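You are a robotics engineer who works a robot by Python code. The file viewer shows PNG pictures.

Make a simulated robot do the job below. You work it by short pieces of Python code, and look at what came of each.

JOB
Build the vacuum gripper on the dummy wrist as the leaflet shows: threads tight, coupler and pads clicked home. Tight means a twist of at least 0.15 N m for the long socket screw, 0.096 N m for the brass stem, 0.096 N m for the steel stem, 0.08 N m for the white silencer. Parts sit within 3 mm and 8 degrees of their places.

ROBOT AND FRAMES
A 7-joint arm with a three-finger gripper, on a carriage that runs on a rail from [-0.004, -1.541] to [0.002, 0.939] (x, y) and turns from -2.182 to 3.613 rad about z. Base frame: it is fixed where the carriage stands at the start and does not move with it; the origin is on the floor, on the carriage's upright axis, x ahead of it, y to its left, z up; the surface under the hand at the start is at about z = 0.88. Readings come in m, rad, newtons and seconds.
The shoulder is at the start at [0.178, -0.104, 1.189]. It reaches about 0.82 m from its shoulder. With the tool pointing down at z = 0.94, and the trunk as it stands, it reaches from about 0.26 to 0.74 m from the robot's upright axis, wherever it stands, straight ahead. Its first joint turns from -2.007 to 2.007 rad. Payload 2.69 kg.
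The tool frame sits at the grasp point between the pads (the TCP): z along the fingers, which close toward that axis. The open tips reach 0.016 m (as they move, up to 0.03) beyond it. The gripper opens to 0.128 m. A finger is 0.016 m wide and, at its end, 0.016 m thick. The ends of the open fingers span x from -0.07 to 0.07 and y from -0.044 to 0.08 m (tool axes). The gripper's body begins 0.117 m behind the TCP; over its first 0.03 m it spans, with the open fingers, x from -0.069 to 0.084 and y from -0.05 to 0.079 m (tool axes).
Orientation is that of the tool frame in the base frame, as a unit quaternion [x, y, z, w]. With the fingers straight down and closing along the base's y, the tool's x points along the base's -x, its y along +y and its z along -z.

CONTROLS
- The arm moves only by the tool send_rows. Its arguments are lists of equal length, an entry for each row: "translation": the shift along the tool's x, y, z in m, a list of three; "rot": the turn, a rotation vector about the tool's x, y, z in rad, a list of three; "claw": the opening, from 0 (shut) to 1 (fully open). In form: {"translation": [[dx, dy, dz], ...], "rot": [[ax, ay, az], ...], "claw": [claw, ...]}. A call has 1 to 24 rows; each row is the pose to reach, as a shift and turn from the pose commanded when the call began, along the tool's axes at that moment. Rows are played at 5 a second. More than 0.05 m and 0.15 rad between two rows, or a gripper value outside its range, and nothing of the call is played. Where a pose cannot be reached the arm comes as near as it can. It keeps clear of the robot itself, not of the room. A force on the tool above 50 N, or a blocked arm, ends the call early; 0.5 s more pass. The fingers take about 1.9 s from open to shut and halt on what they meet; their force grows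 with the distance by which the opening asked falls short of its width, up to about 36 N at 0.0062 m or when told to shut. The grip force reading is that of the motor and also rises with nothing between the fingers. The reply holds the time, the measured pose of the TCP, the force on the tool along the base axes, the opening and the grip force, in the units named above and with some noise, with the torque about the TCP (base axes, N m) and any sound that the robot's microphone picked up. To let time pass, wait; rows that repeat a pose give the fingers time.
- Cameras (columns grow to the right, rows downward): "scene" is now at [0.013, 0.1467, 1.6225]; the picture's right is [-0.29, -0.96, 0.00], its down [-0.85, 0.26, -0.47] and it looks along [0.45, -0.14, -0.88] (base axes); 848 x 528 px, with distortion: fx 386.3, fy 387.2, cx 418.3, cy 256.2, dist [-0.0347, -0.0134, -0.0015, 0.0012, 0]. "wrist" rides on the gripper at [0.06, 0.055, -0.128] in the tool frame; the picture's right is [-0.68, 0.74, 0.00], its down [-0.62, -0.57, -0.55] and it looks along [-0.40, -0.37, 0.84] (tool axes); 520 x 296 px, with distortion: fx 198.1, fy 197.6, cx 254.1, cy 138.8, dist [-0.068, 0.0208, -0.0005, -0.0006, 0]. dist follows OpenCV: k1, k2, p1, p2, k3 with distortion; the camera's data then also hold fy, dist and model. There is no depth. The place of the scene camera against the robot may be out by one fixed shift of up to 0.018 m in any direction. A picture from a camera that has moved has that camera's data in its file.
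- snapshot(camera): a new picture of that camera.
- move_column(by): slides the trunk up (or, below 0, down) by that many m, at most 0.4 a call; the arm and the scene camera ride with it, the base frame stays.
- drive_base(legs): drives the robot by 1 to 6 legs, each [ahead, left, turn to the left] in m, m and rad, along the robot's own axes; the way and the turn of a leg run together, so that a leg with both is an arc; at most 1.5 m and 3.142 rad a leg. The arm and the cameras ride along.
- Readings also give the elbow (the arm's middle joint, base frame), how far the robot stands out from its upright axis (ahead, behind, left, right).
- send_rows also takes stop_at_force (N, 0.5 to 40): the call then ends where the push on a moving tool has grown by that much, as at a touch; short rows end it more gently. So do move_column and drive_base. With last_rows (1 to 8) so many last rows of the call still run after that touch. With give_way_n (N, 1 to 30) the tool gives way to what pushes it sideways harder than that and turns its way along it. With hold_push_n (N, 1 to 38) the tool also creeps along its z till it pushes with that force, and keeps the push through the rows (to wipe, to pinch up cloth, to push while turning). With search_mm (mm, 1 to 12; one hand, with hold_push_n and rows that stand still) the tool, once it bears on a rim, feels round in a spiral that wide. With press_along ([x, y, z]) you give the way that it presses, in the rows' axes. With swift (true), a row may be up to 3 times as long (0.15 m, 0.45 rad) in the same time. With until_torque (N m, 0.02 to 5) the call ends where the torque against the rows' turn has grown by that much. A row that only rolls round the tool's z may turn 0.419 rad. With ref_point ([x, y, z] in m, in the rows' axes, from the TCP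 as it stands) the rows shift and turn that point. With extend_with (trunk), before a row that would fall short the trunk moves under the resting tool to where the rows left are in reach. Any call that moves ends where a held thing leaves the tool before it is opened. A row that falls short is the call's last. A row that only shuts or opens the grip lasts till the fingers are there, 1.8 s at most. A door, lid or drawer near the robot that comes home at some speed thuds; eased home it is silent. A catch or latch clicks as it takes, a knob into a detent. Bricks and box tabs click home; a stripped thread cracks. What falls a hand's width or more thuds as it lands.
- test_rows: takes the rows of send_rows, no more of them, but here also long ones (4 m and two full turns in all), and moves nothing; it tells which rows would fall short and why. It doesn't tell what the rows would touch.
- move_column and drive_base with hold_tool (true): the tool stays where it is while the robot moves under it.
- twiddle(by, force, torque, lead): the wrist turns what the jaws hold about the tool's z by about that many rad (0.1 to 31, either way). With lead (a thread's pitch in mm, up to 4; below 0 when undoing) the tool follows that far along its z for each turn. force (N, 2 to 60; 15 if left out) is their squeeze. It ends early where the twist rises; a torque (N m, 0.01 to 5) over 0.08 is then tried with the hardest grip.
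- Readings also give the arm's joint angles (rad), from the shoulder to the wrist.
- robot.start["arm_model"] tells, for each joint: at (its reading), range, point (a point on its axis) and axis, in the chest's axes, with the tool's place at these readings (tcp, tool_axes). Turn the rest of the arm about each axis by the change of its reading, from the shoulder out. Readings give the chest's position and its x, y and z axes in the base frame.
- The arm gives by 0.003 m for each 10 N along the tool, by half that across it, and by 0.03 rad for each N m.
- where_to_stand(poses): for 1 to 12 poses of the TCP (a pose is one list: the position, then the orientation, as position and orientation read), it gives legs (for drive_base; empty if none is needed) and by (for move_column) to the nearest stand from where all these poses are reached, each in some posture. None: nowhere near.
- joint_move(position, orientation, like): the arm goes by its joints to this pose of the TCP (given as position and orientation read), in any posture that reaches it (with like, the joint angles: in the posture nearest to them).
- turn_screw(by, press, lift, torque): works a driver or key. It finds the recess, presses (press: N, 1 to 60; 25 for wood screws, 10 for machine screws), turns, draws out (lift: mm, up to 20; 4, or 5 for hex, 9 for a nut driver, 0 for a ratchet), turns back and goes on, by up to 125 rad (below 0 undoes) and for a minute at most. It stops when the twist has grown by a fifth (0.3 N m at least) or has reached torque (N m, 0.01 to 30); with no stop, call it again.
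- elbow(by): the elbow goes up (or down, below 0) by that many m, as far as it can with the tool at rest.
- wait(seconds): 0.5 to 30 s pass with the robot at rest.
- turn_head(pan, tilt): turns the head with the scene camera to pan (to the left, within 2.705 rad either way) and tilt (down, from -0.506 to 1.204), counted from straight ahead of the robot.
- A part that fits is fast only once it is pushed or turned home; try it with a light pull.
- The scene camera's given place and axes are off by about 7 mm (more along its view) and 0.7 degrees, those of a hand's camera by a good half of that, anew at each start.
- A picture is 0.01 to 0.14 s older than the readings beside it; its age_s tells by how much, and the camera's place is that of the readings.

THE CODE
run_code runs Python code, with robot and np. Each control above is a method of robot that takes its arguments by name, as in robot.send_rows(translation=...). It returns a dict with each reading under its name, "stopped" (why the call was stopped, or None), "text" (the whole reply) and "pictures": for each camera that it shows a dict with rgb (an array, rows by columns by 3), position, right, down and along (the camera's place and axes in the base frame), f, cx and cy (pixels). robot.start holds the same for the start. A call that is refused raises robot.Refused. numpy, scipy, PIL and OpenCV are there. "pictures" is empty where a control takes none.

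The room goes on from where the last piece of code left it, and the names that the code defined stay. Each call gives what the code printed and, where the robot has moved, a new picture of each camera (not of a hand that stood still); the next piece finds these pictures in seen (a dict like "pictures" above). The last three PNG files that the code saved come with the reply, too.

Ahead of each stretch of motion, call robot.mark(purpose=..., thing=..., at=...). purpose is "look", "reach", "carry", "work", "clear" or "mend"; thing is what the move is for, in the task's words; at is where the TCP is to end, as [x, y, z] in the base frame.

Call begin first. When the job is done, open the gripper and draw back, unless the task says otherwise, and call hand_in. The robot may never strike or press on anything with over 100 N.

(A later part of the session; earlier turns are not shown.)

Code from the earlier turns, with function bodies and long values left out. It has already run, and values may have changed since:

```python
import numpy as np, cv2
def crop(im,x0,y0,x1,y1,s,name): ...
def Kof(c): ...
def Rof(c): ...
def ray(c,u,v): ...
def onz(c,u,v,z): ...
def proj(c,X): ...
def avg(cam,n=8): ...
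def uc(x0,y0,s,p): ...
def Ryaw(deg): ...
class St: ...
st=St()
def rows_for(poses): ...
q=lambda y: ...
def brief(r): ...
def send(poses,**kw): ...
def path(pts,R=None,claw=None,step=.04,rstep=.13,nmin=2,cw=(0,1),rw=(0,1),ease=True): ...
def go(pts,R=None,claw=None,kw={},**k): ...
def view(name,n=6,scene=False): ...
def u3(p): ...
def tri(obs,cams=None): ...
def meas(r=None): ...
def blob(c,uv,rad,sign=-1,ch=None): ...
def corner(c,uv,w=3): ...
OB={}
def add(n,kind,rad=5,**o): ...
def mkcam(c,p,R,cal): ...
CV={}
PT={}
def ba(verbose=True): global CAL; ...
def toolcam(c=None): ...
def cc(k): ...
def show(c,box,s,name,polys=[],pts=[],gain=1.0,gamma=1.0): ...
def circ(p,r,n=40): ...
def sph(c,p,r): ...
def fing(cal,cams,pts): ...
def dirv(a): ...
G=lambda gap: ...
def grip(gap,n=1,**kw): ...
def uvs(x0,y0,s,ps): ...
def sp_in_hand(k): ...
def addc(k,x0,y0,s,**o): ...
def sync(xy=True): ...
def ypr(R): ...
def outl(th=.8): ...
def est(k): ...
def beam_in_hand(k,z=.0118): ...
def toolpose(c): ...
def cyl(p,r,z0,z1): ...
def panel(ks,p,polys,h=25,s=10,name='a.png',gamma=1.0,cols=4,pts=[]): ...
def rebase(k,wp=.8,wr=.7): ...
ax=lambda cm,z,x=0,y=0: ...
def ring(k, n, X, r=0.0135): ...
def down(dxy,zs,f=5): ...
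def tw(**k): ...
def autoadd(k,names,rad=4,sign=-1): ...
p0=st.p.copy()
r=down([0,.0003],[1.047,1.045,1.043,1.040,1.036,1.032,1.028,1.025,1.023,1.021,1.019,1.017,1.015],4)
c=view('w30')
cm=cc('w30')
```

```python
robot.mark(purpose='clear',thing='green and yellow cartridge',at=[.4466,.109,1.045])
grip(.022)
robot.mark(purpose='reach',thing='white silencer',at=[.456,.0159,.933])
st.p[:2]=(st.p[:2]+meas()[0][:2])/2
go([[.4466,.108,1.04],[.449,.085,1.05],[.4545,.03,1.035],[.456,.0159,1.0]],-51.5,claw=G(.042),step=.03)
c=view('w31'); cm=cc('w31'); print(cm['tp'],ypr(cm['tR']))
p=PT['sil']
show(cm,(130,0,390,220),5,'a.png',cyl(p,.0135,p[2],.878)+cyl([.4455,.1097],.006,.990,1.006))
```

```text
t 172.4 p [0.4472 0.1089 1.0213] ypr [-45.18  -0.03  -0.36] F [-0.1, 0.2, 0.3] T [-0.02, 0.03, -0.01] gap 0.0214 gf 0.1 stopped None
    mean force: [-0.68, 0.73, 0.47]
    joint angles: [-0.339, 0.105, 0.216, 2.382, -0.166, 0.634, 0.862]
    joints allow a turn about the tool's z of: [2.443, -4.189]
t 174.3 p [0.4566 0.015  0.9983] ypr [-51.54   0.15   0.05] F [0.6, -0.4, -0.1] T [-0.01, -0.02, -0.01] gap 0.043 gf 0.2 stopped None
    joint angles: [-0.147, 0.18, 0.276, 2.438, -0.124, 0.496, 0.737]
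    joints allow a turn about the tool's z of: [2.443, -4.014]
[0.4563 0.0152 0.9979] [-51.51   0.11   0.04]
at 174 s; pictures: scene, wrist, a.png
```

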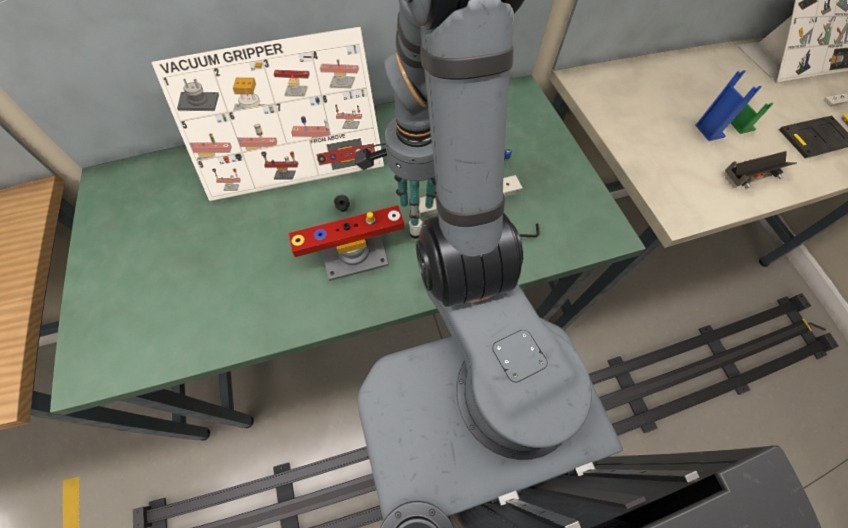

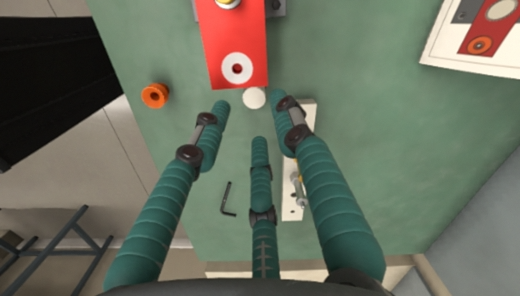

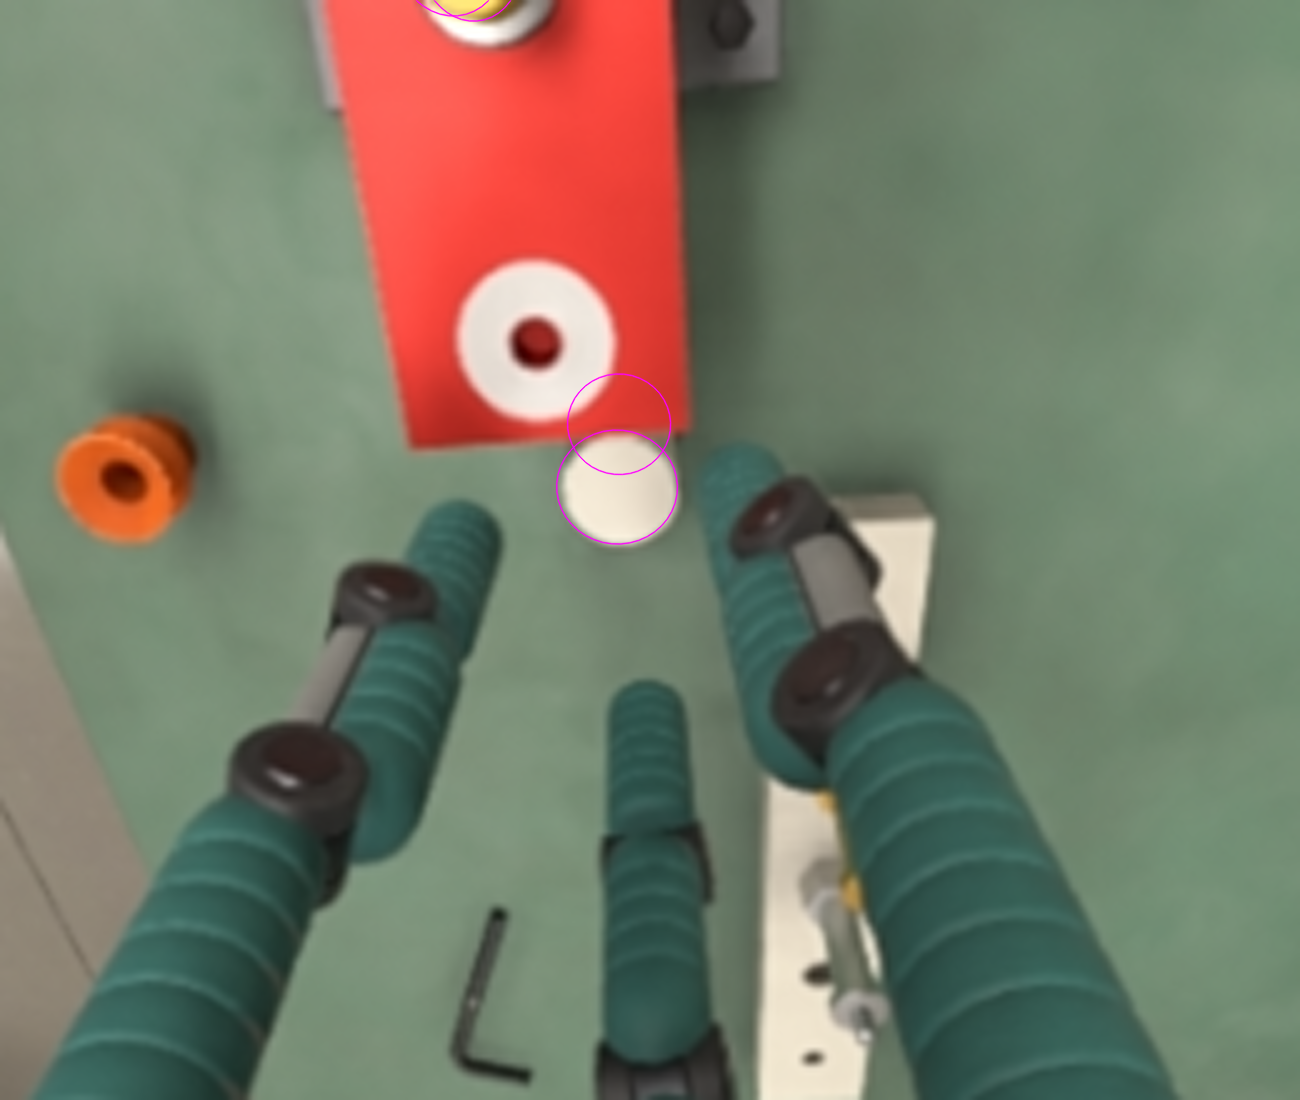

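```python
ring('w31','m_white',[.4457,.0627,.9826])
c=cc('w31'); OB['m_white']['w31']=blob(c,uc(130,0,5,(536,343)),9)
addc('w31',130,0,5,sil=(619,489),bolt_br=(730,24),rk4=(936,518),keyend=(499,912))
rebase('w31',.5,.5)
r=go([.4562,.0158,.934],-51.5,claw=G(.042),step=.008,kw=dict(stop_at_force=6),ease=False)
c=view('w32'); cm=cc('w32'); print(cm['tp'],ypr(cm['tR']))
if not r['stopped'] and np.linalg.norm(cm['tp'][:2]-[.4562,.0158])<.0025:
    grip(.021); c=view('w33'); cm=cc('w33'); print(cm['tp'],ypr(cm['tR']))
p=PT['sil']
show(cm,(130,0,390,220),5,'a.png',cyl(p,.0135,p[2],.878)+cyl([.4455,.1097],.006,.990,1.006))
```

```text
w31 m_white [0.4478 0.0628 0.9826] ring dia 23.3 hole dia 7.9
rebased [0.4562 0.0155 0.9991] [-51.51   0.07   0.02]
t 177.3 p [0.4549 0.0149 0.9336] ypr [-51.54   0.15   0.05] F [-0.5, -0.5, -0.8] T [0.01, 0.03, -0.04] gap 0.043 gf 0.1 stopped None
    joint angles: [-0.169, 0.215, 0.525, 2.48, -0.033, 0.161, 0.806]
    joints allow a turn about the tool's z of: [2.443, -4.189]
[0.4552 0.0154 0.9333] [-51.53   0.15   0.03]
t 178.9 p [0.455  0.0149 0.9337] ypr [-51.54   0.15   0.05] F [-0.9, 0.0, 0.8] T [0.04, -0.01, 0.04] gap 0.0253 gf 20.1 stopped None
    mean force: [0.08, -0.21, -0.1]
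    joint angles: [-0.169, 0.215, 0.525, 2.48, -0.033, 0.161, 0.806]
    joints allow a turn about the tool's z of: [2.443, -4.189]
[0.4552 0.0154 0.9334] [-51.52   0.14   0.05]
at 179 s; pictures: scene, wrist, a.png
```

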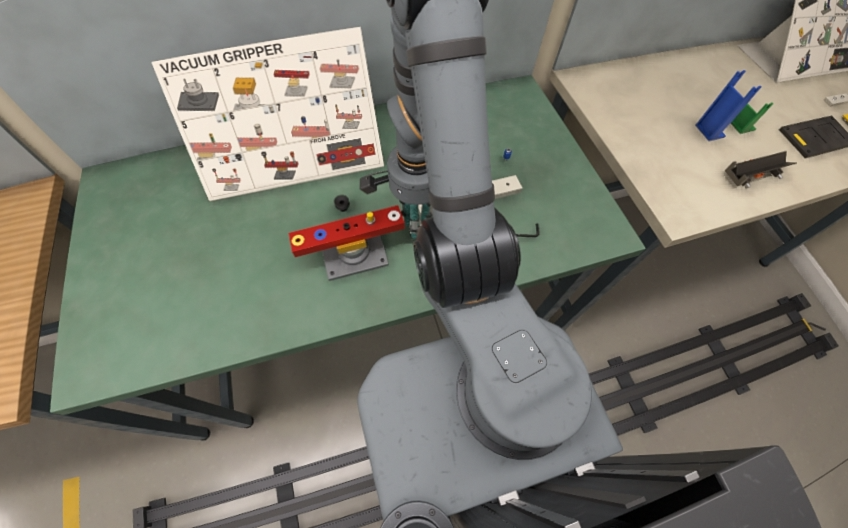

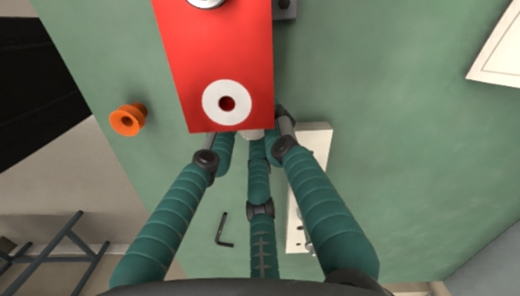

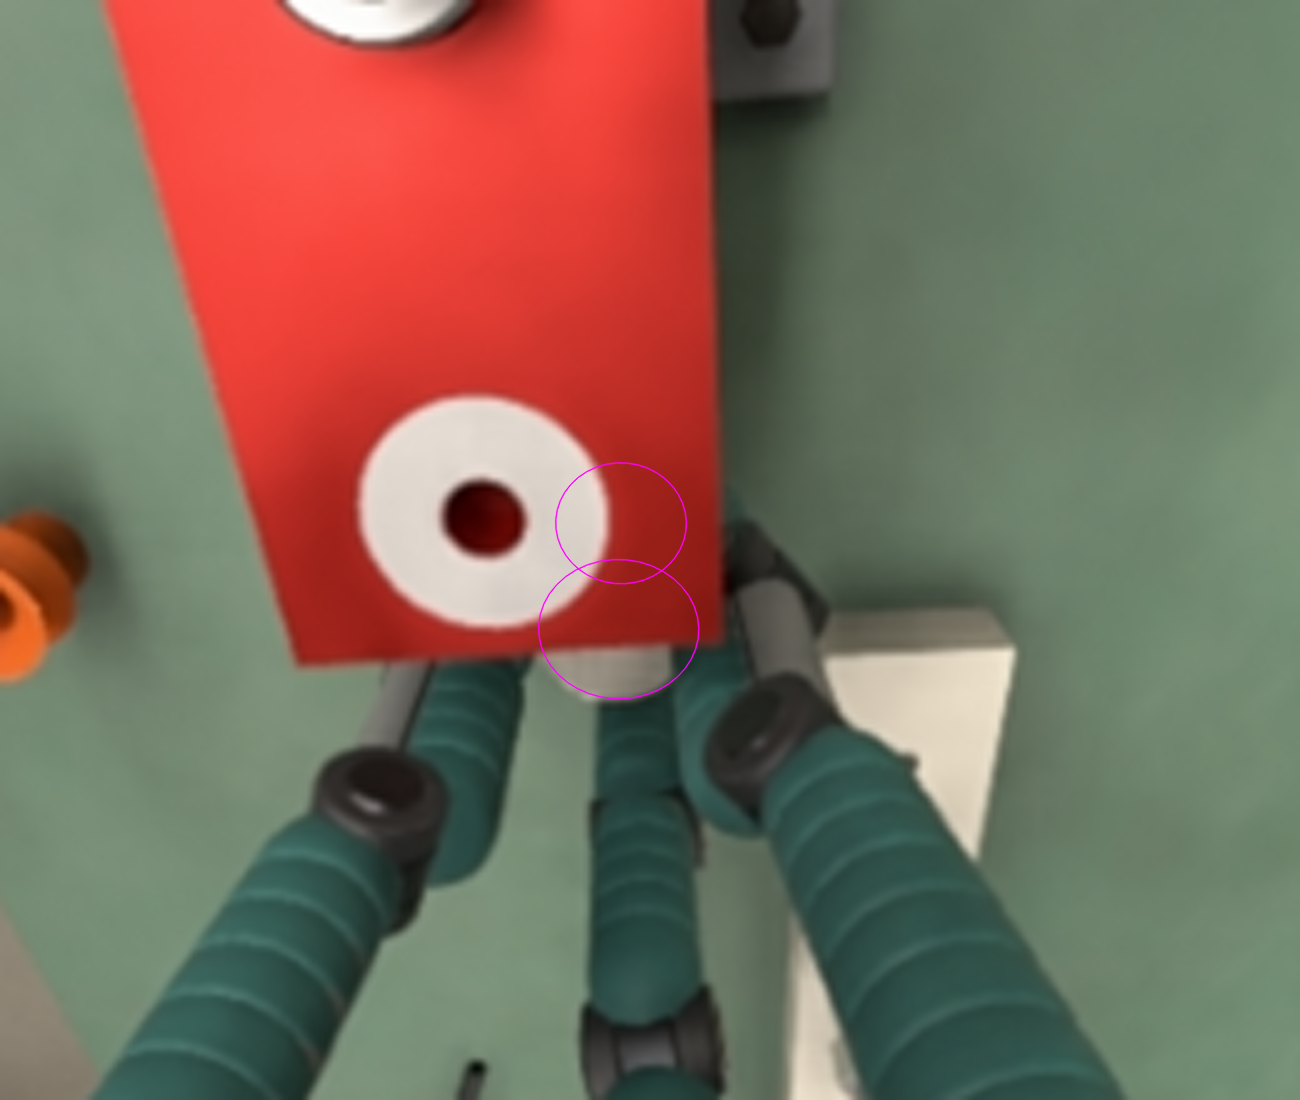

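```python
robot.mark(purpose='carry',thing='white silencer',at=[.4457,.1097,1.043])
p0=st.p.copy()
go([p0+[0,-.002,.03],p0+[0,-.002,.09],[.455,.025,1.06],[.448,.085,1.08],[.4458,.1098,1.068]],-45,step=.03,rw=(.6,1))
c=view('w34'); cm=cc('w34'); print(cm['tp'],ypr(cm['tR']))
show(cm,(205,40,305,150),10,'a.png',[circ(ax(cm,.0554),.0135),circ(ax(cm,.0105),.013),circ([.4457,.1097,.990],.0093),circ([.4457,.1577,.989],.0062)],gamma=.8,pts=[PT['bolt_fr'],PT['bolt_br']])
```

```text
t 181.4 p [0.4451 0.1098 1.0699] ypr [-44.92  -0.21   0.09] F [0.1, -1.5, 0.0] T [0.0, -0.01, 0.01] gap 0.0253 gf 20.3 stopped None
    joint angles: [-0.33, 0.089, 0.073, 2.299, -0.237, 0.894, 0.792]
    joints allow a turn about the tool's z of: [2.443, -4.014]
[0.4444 0.1092 1.0698] [-44.93  -0.18   0.06]
at 181 s; pictures: scene, wrist, a.png
```

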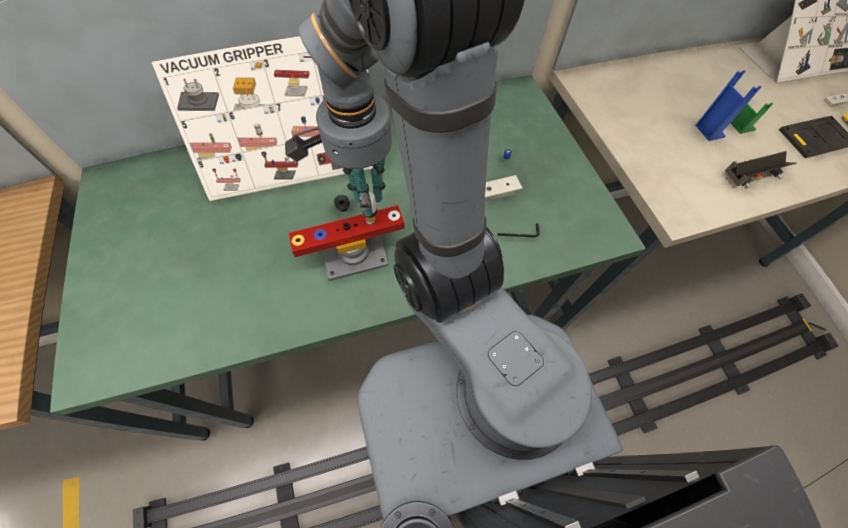

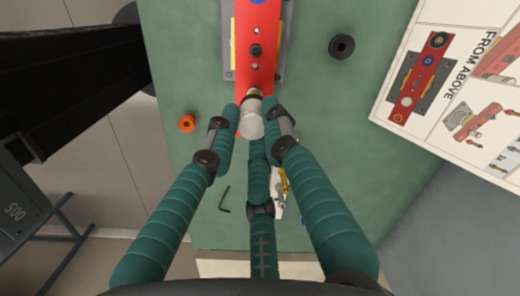

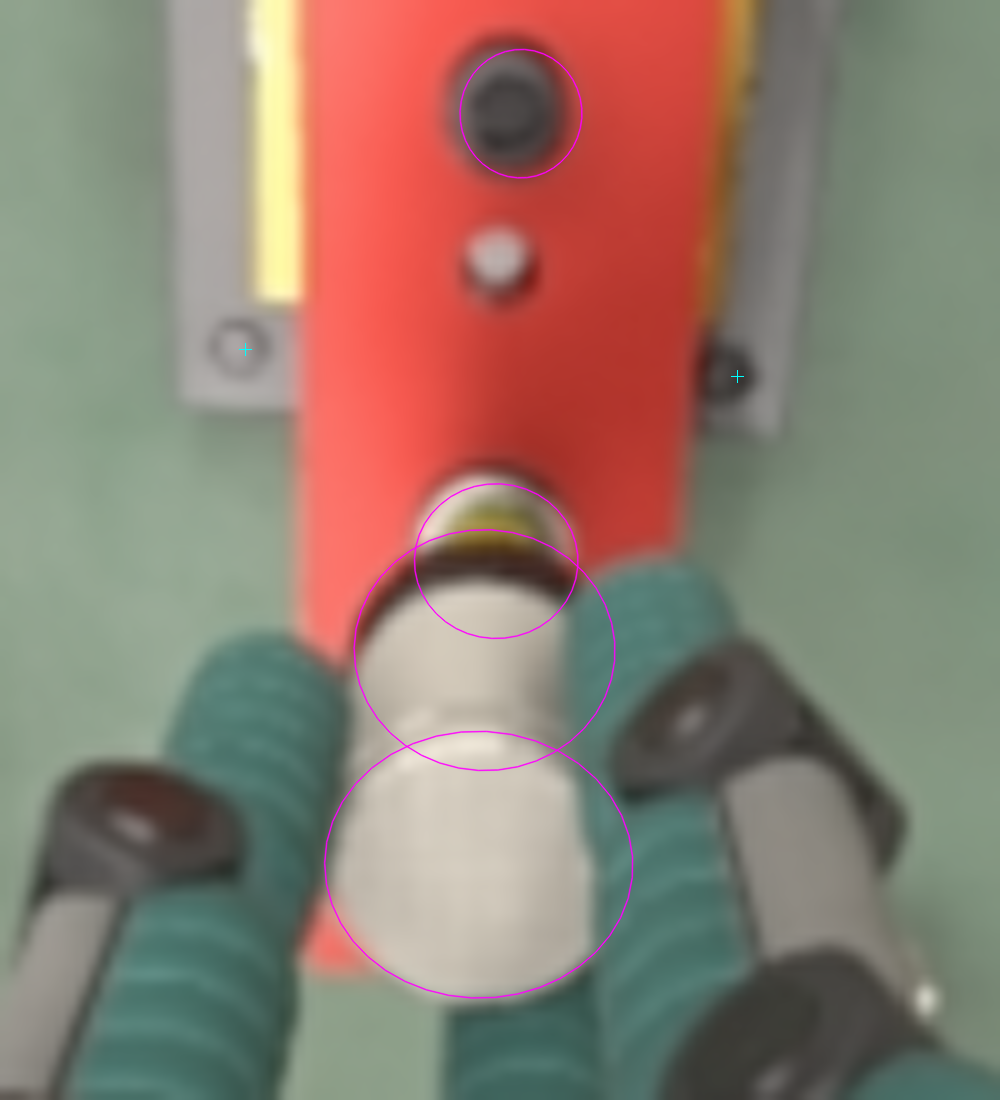

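```python
st.p[2]=1.069
r=down([.0003,.0012],[1.066,1.062,1.058,1.054,1.051,1.049,1.047,1.045,1.043,1.041,1.039,1.037,1.035],4)
c=view('w35'); cm=cc('w35'); print(cm['tp'],ypr(cm['tR']))
show(cm,(205,40,305,150),10,'a.png',[circ(ax(cm,.0554),.013),circ(ax(cm,.0105),.013),circ([.4457,.1097,.990],.0093),circ([.4457,.1577,.989],.0062)],gamma=.8,pts=[PT['bolt_fr'],PT['bolt_br']])
```

```text
t 183.7 p [0.4452 0.1116 1.0464] ypr [-44.92  -0.21   0.09] F [-0.1, -0.6, -0.5] T [-0.02, 0.0, -0.03] gap 0.0253 gf 19.8 stopped stopped in row 9: the force on the tool changed by as much as was asked; the commanded pose now lies on the row's line, as far along as the tool got
    joint angles: [-0.344, 0.099, 0.136, 2.349, -0.201, 0.761, 0.833]
    joints allow a turn about the tool's z of: [2.443, -4.189]
    stopped in row 9: the force on the tool changed by as much as was asked; the commanded pose now lies on the row's line, as far along as the tool got
[0.4448 0.1114 1.0461] [-44.9   -0.17   0.03]
at 184 s; pictures: scene, wrist, a.png
```

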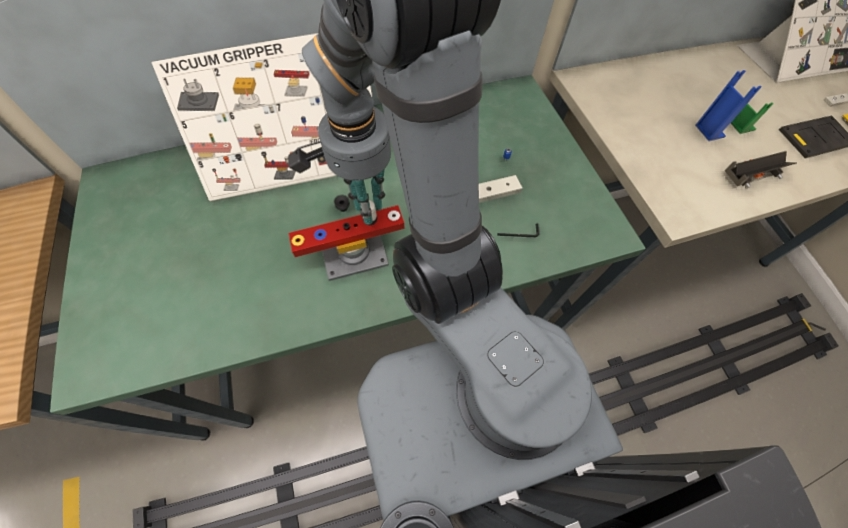

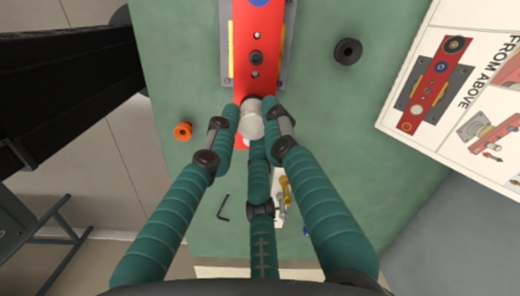

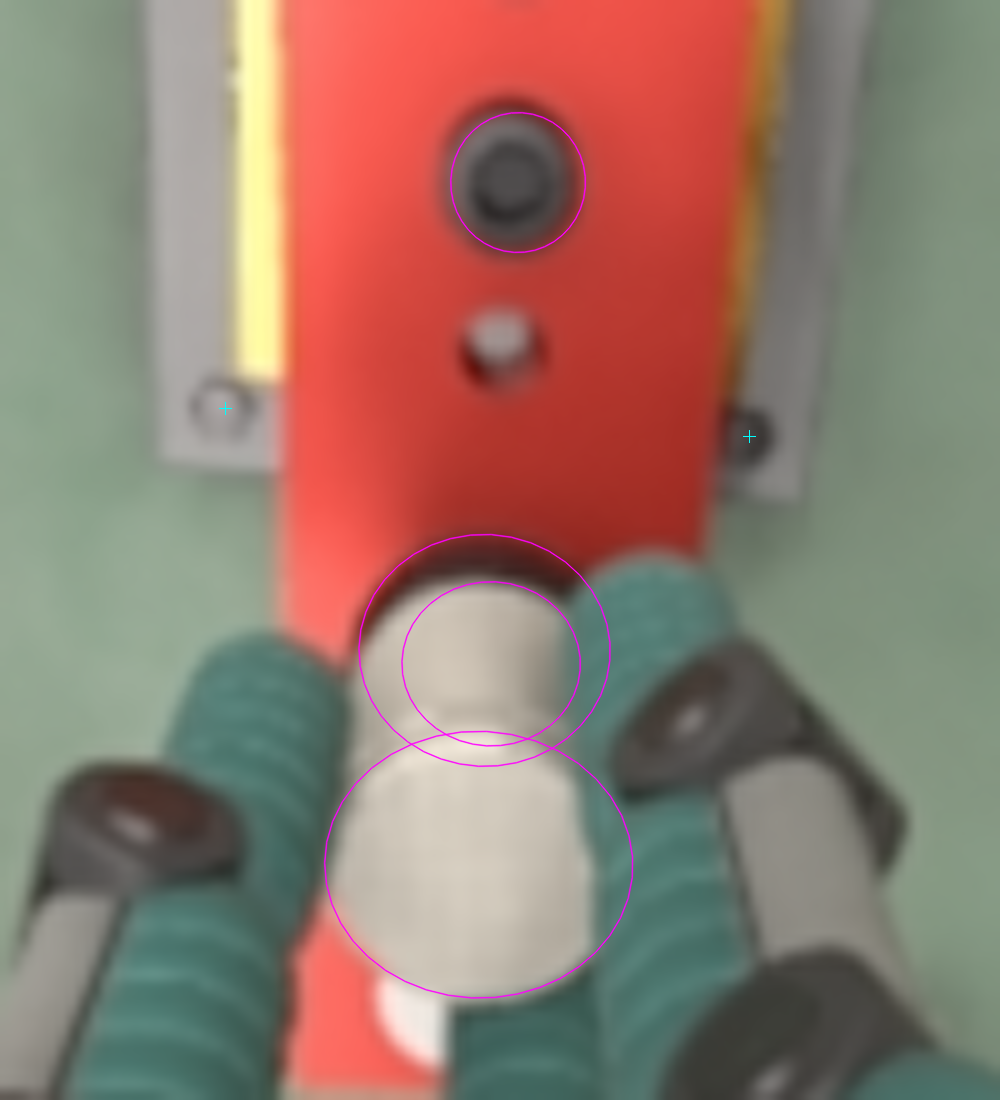

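```python
r=down([.0002,-.0011],[1.0464,1.046,1.045,1.044,1.043,1.042,1.041,1.040,1.039,1.038],4)
c=view('w36'); cm=cc('w36'); print(cm['tp'],ypr(cm['tR']))
show(cm,(205,40,305,150),10,'a.png',[circ(ax(cm,.0554),.013),circ(ax(cm,.0105),.013),circ([.4457,.1097,.990],.0093),circ([.4457,.1577,.989],.0062)],gamma=.8,pts=[PT['bolt_fr'],PT['bolt_br']])
```

```text
t 185.5 p [0.446  0.1109 1.0434] ypr [-44.92  -0.06   0.15] F [-0.4, 0.0, -0.5] T [0.11, -0.04, -0.01] gap 0.0253 gf 19.4 stopped stopped in row 6: the force on the tool changed by as much as was asked; the commanded pose now lies on the row's line, as far along as the tool got
    joint angles: [-0.34, 0.099, 0.145, 2.354, -0.192, 0.742, 0.831]
    joints allow a turn about the tool's z of: [2.443, -4.189]
    stopped in row 6: the force on the tool changed by as much as was asked; the commanded pose now lies on the row's line, as far along as the tool got
[0.4461 0.1106 1.0433] [-44.95  -0.09   0.18]
at 185 s; pictures: scene, wrist, a.png
```

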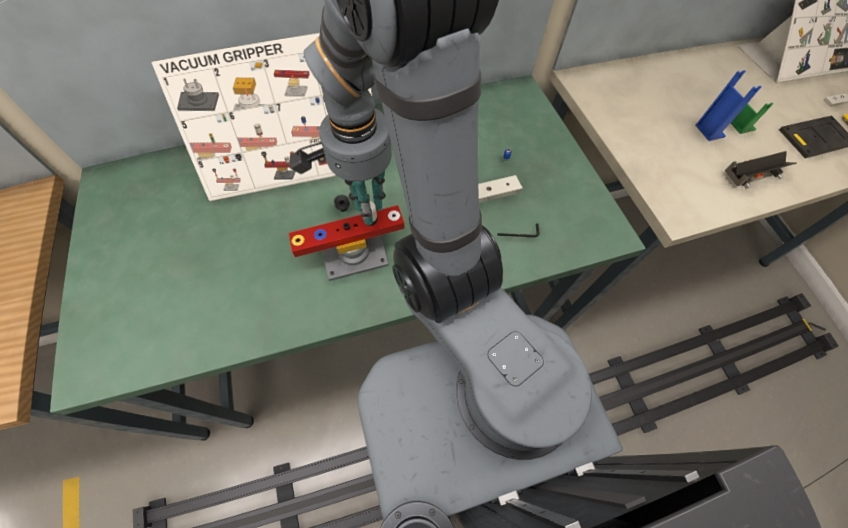

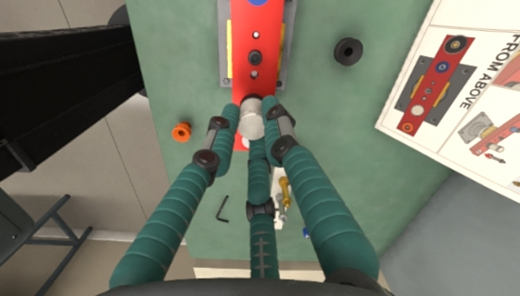

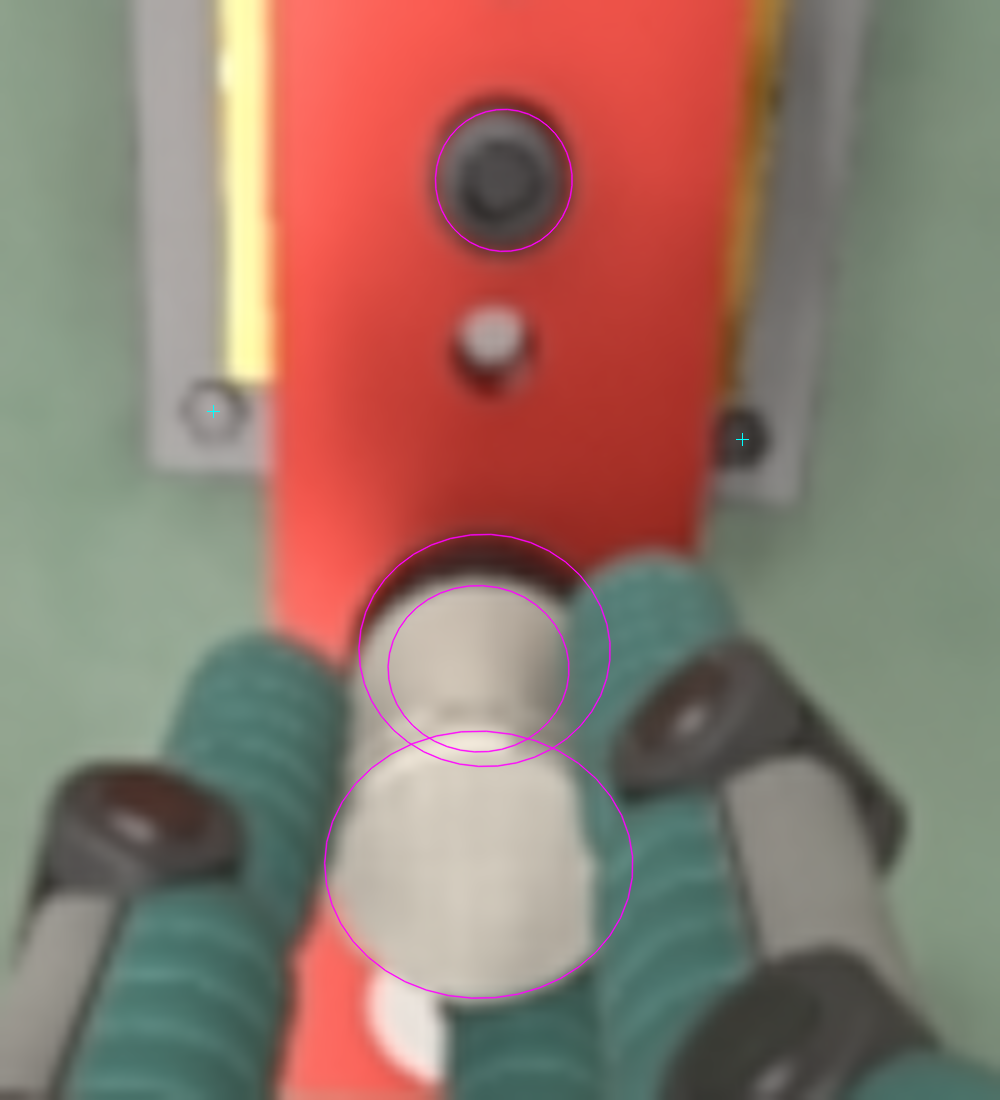

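```python
robot.mark(purpose='work',thing='white silencer',at=[.4457,.110,1.038])
r=tw(by=31,force=12,torque=.13,lead=1.2)
c=view('w37',scene=True); cm=cc('w37'); print(cm['tp'],ypr(cm['tR']))
show(cm,(205,50,305,160),10,'a.png',cyl([.4457,.1097],.013,.9826,1.0274),gamma=.8)
```

```text
t 231.9 p [0.4463 0.1104 1.0394] ypr [26.24  0.36 -0.03] F [0.2, 0.4, -0.3] T [0.0, 0.01, 0.0] gap 0.0384 gf 0.0 stopped the twist at the wrist rose to the torque asked for
    mean force: [-0.39, 0.45, 0.02]
    joint angles: [-0.227, -0.089, 0.162, 2.351, -0.194, 0.735, -0.33]
    fingers rolled: 18.518
    strokes: 9
    stopped: the twist at the wrist rose to the torque asked for
[0.4464 0.1099 1.0395] [26.15  0.29 -0.06]
at 232 s; pictures: scene, wrist, a.png
```

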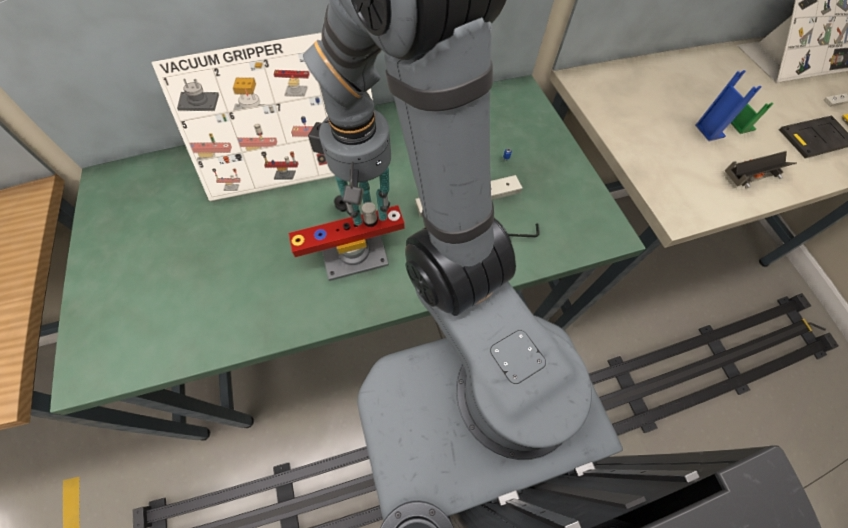

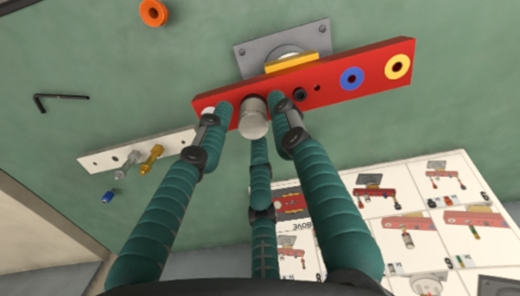

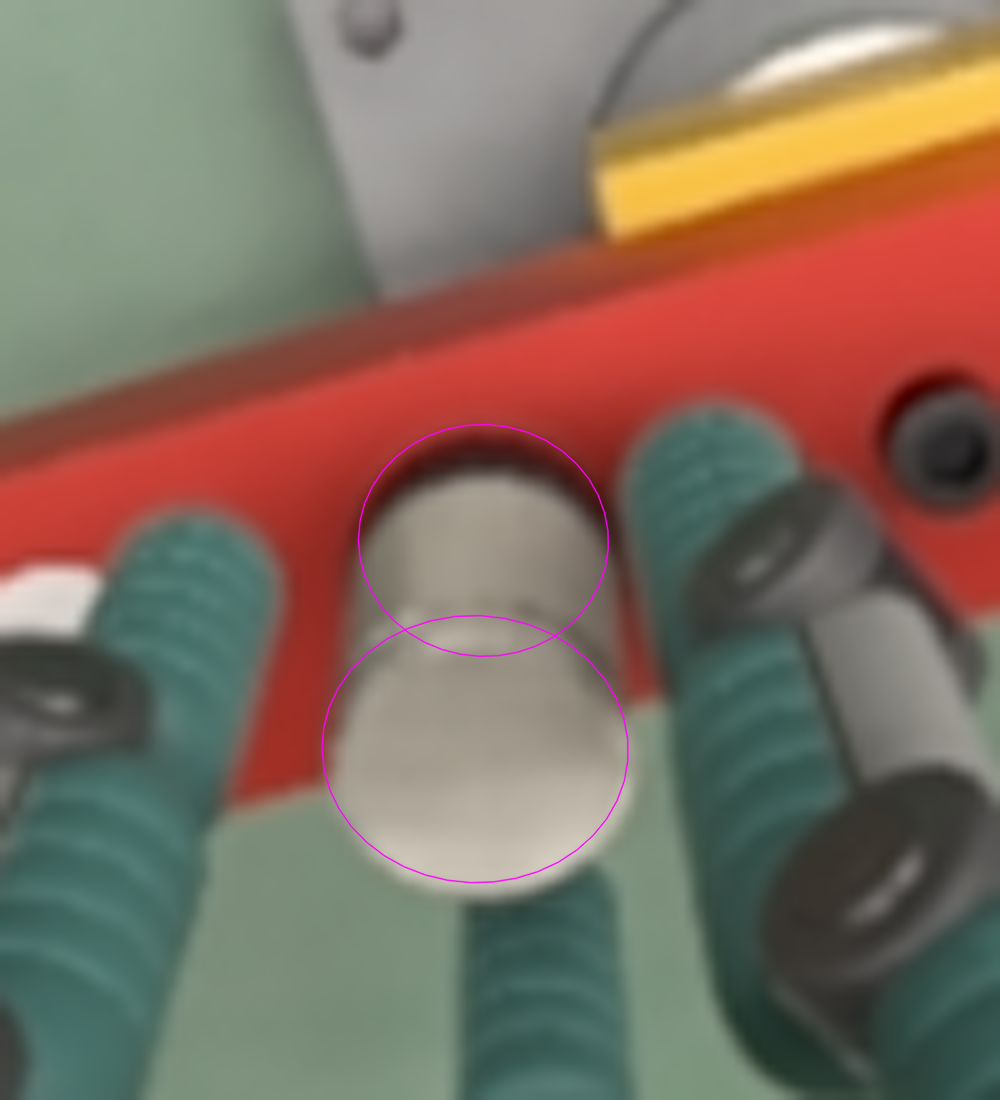

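```python
ring('w37','m_blue',[.4455,.2097,.9826]); ring('w37','m_yel',[.4455,.2527,.9826]); addc('w37',205,50,10,bolt_fr=(370,22))
autoadd('w37',['rackh1','rackh2'],5)
ba(False); outl(); print(PT['m_blue'],PT['m_yel'],PT['m_white'])
cm=cc('w37'); print(cm['tp'])
show(cm,(205,50,305,160),8,'a.png',cyl([.4457,.1097],.013,.9826,1.0274),gamma=.6)
p=tri({k:u3(v) for k,v in dict(w0=(844,263),w1=(705,551),w2=(658,697),w3=(641,790),w14=(1406,596)).items()},CV); print(p); p=p[0]
panel(['w0','w1','w2','w14','w22','w25','w26','w37'],p-[0,0,.015],cyl(p,.0045,p[2],.878),h=16,s=12,gamma=.8,cols=4,name='b.png')
```

```text
w37 m_blue [0.4453 0.2101 0.9826] ring dia 23.8 hole dia 8.3
w37 m_yel [0.4448 0.254  0.9826] ring dia 24.1 hole dia 9.7
cal [ 0.0014  0.0026 -0.0074  0.0066  0.0015 -0.0083] sd [0.0002 0.0002 0.0003 0.001  0.001  0.0008] cost 163.70832961283253 312
rk3 w2 [-0.21  0.98]
m_blue w16 [-1.12  0.12]
m_white w16 [ 0.81 -0.23]
m_white w20 [0.87 0.16]
[0.4452 0.2102 0.9827] [0.445  0.2532 0.9836] [0.4464 0.0625 0.9813]
[0.4465 0.1099 1.0392]
(array([ 0.5984, -0.2624,  0.9128]), {'w0': [-0.1, -0.1], 'w1': [0.2, 0.2], 'w2': [0.1, -0.0], 'w3': [-0.2, -0.1], 'w14': [0.2, -0.0]})
at 232 s; pictures: a.png, b.png
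```

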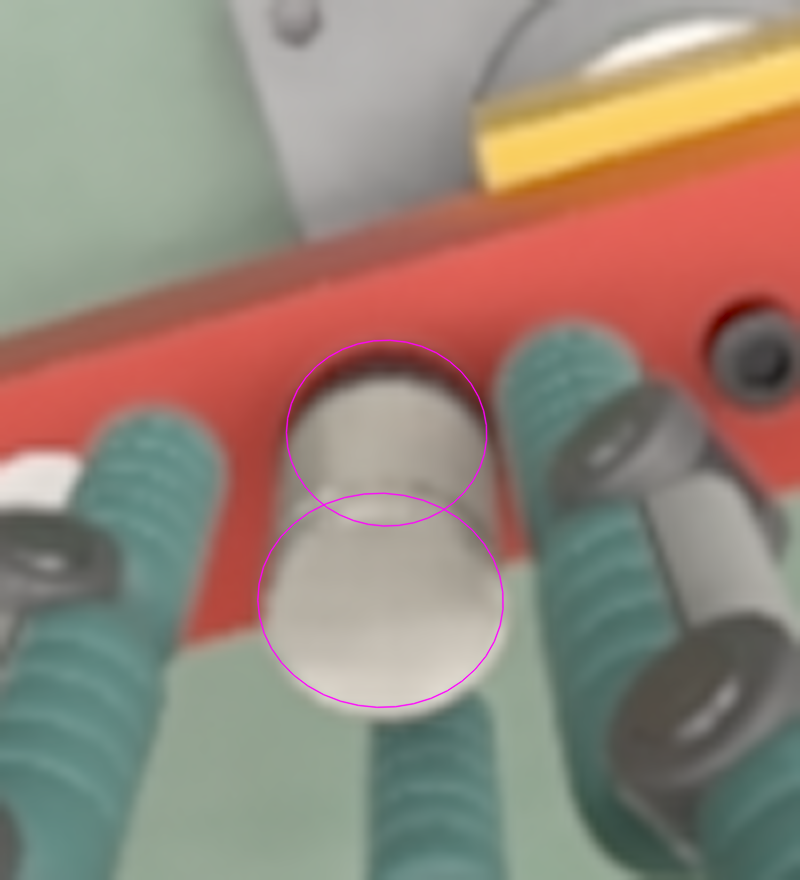

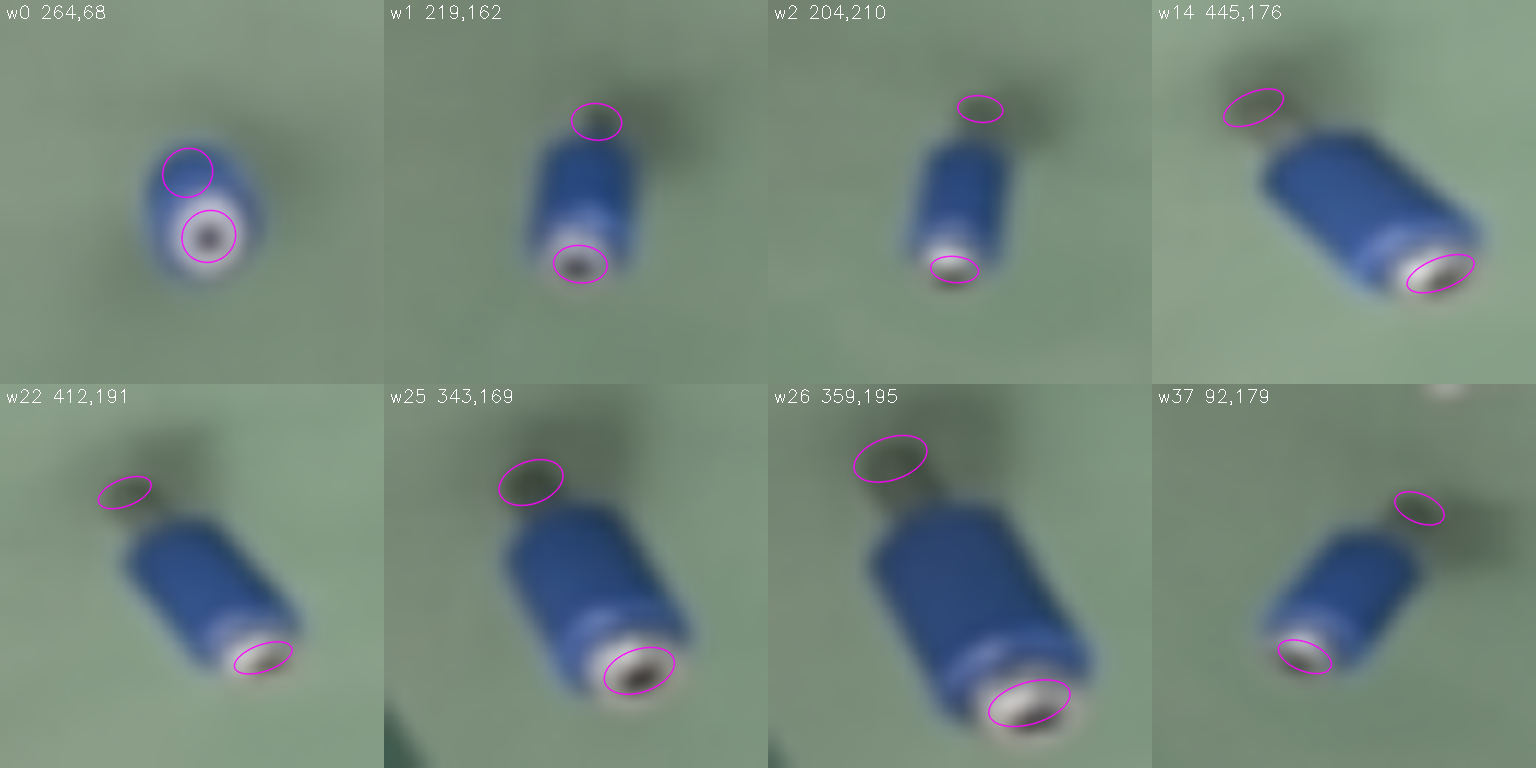

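```python
COUP=np.array([.5984,-.2626,.914])
rebase('w37',1,1)
robot.mark(purpose='reach',thing='blue coupler',at=[.5984,-.2626,.923])
go([[.4465,.1095,1.06],[.455,.085,1.078],[.52,-.075,1.05],[.585,-.235,.99],[.5984,-.2626,.96]],0,claw=G(.032),rw=(.1,.9),cw=(.2,1))
c=view('w38'); cm=cc('w38'); print(cm['tp'],ypr(cm['tR']))
show(cm,(205,50,305,150),10,'a.png',cyl(COUP,.008,.890,.910)+[circ(COUP,.005)],gamma=.8)
```

```text
rebased [0.4465 0.11   1.0392] [26.12  0.32  0.01]
t 235.4 p [ 0.6003 -0.2622  0.9587] ypr [ 0.11  0.11 -0.11] F [-0.9, 0.3, -0.7] T [0.03, -0.03, -0.01] gap 0.0324 gf 0.1 stopped None
    joint angles: [0.38, 0.096, 0.885, 1.395, -0.274, 1.011, -0.747]
    joints allow a turn about the tool's z of: [4.014, -2.269]
[ 0.6001 -0.2624  0.959 ] [ 0.1   0.17 -0.11]
at 235 s; pictures: scene, wrist, a.png
```

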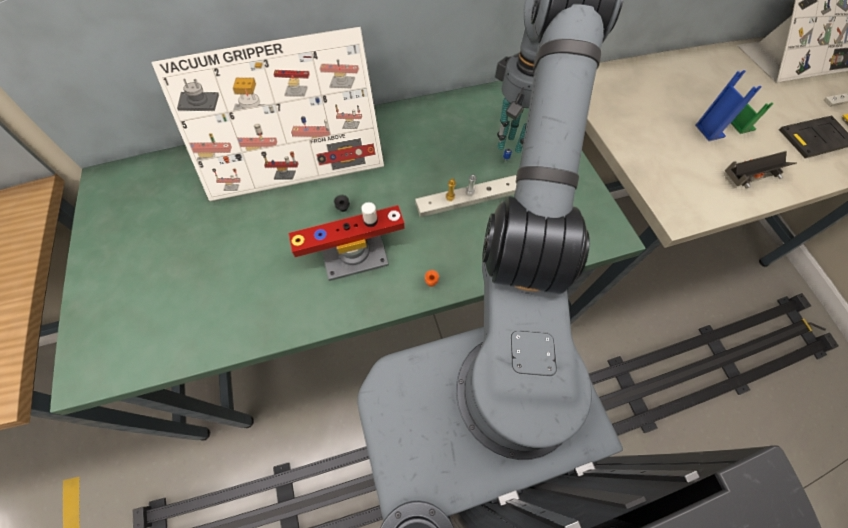

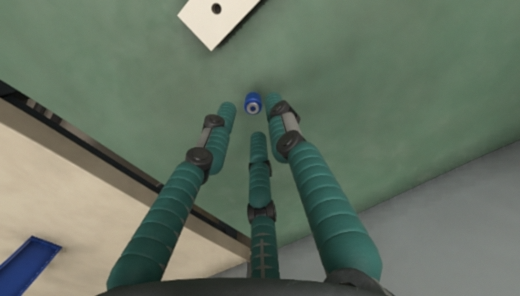

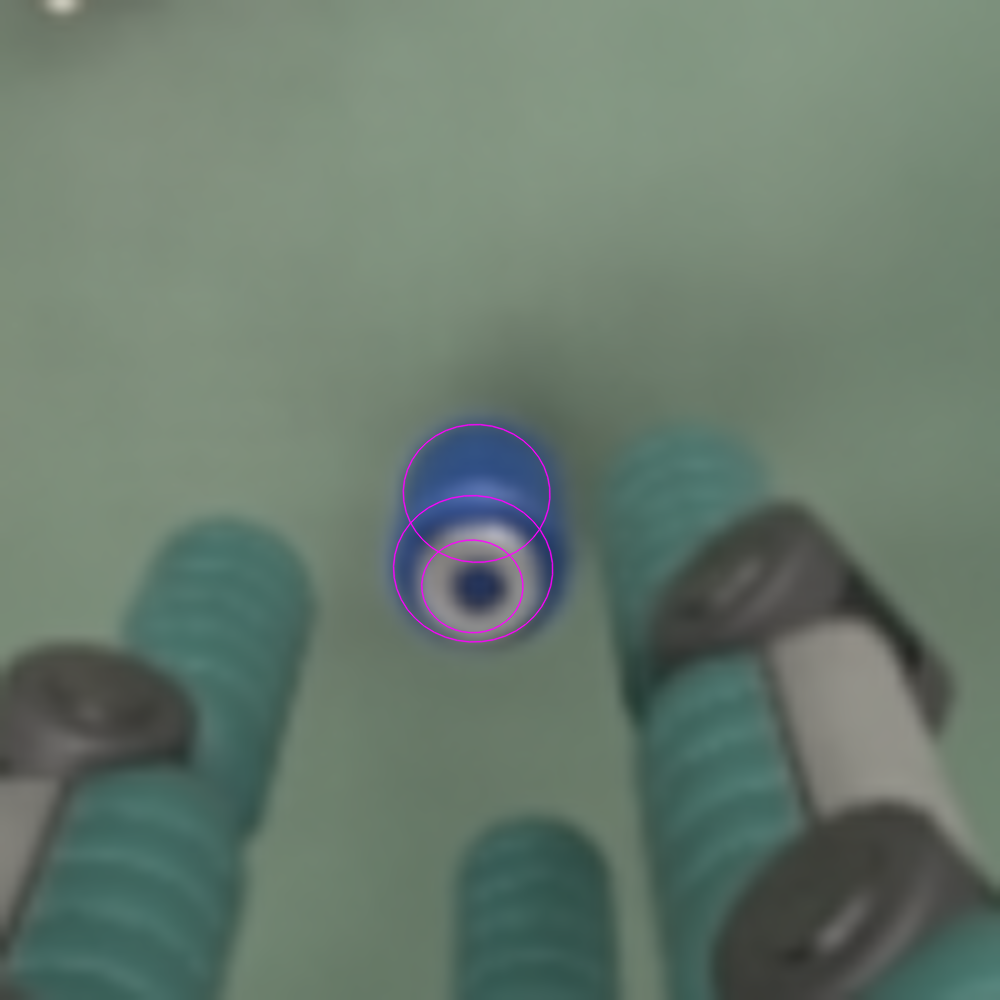

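```python
COUP=np.array([.5988,-.2622,.914])
rebase('w38',.5,.5)
go([COUP[0],COUP[1],.923],0,claw=G(.030),step=.014)
c=view('w39'); cm=cc('w39'); print(cm['tp'],ypr(cm['tR']))
X=onz(cm,*blob(c,tuple(proj(cm,COUP)[0]),5,-1,[1,0,0]),.914); e=X-ax(cm,.02); print(X,e)
if np.linalg.norm(e[:2])<.0016:
    grip(0.008); c=view('w40'); cm=cc('w40'); print(cm['tp'],ypr(cm['tR']))
z=cm['tp'][2]
show(toolcam(c),(205,60,305,160),10,'a.png',cyl([0,0],.009,z-.890,z-.910)+[circ([0,0,z-.914],.003)],gamma=.8)
```

```text
rebased [ 0.5993 -0.2624  0.9594] [ 0.05  0.07 -0.06]
t 236.6 p [ 0.6004 -0.2611  0.9226] ypr [ 0.11  0.11 -0.11] F [-0.3, -0.3, -1.3] T [0.02, 0.03, 0.04] gap 0.0293 gf 0.0 stopped None
    joint angles: [0.372, 0.105, 0.96, 1.407, -0.243, 0.904, -0.716]
    joints allow a turn about the tool's z of: [4.014, -2.269]
[ 0.5994 -0.2619  0.9229] [ 0.07  0.12 -0.08]
[ 0.5982 -0.2625  0.914 ] [-0.0011 -0.0006  0.0111]
t 237.5 p [ 0.6003 -0.2612  0.9225] ypr [ 0.11  0.11 -0.11] F [-0.7, 0.1, -0.6] T [-0.01, -0.01, -0.01] gap 0.0174 gf 28.8 stopped None
    mean force: [0.06, -0.24, 0.11]
    joint angles: [0.372, 0.105, 0.958, 1.407, -0.243, 0.904, -0.716]
    joints allow a turn about the tool's z of: [4.014, -2.269]
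[ 0.5993 -0.262   0.9228] [ 0.06  0.11 -0.08]
at 238 s; pictures: scene, wrist, a.png
```

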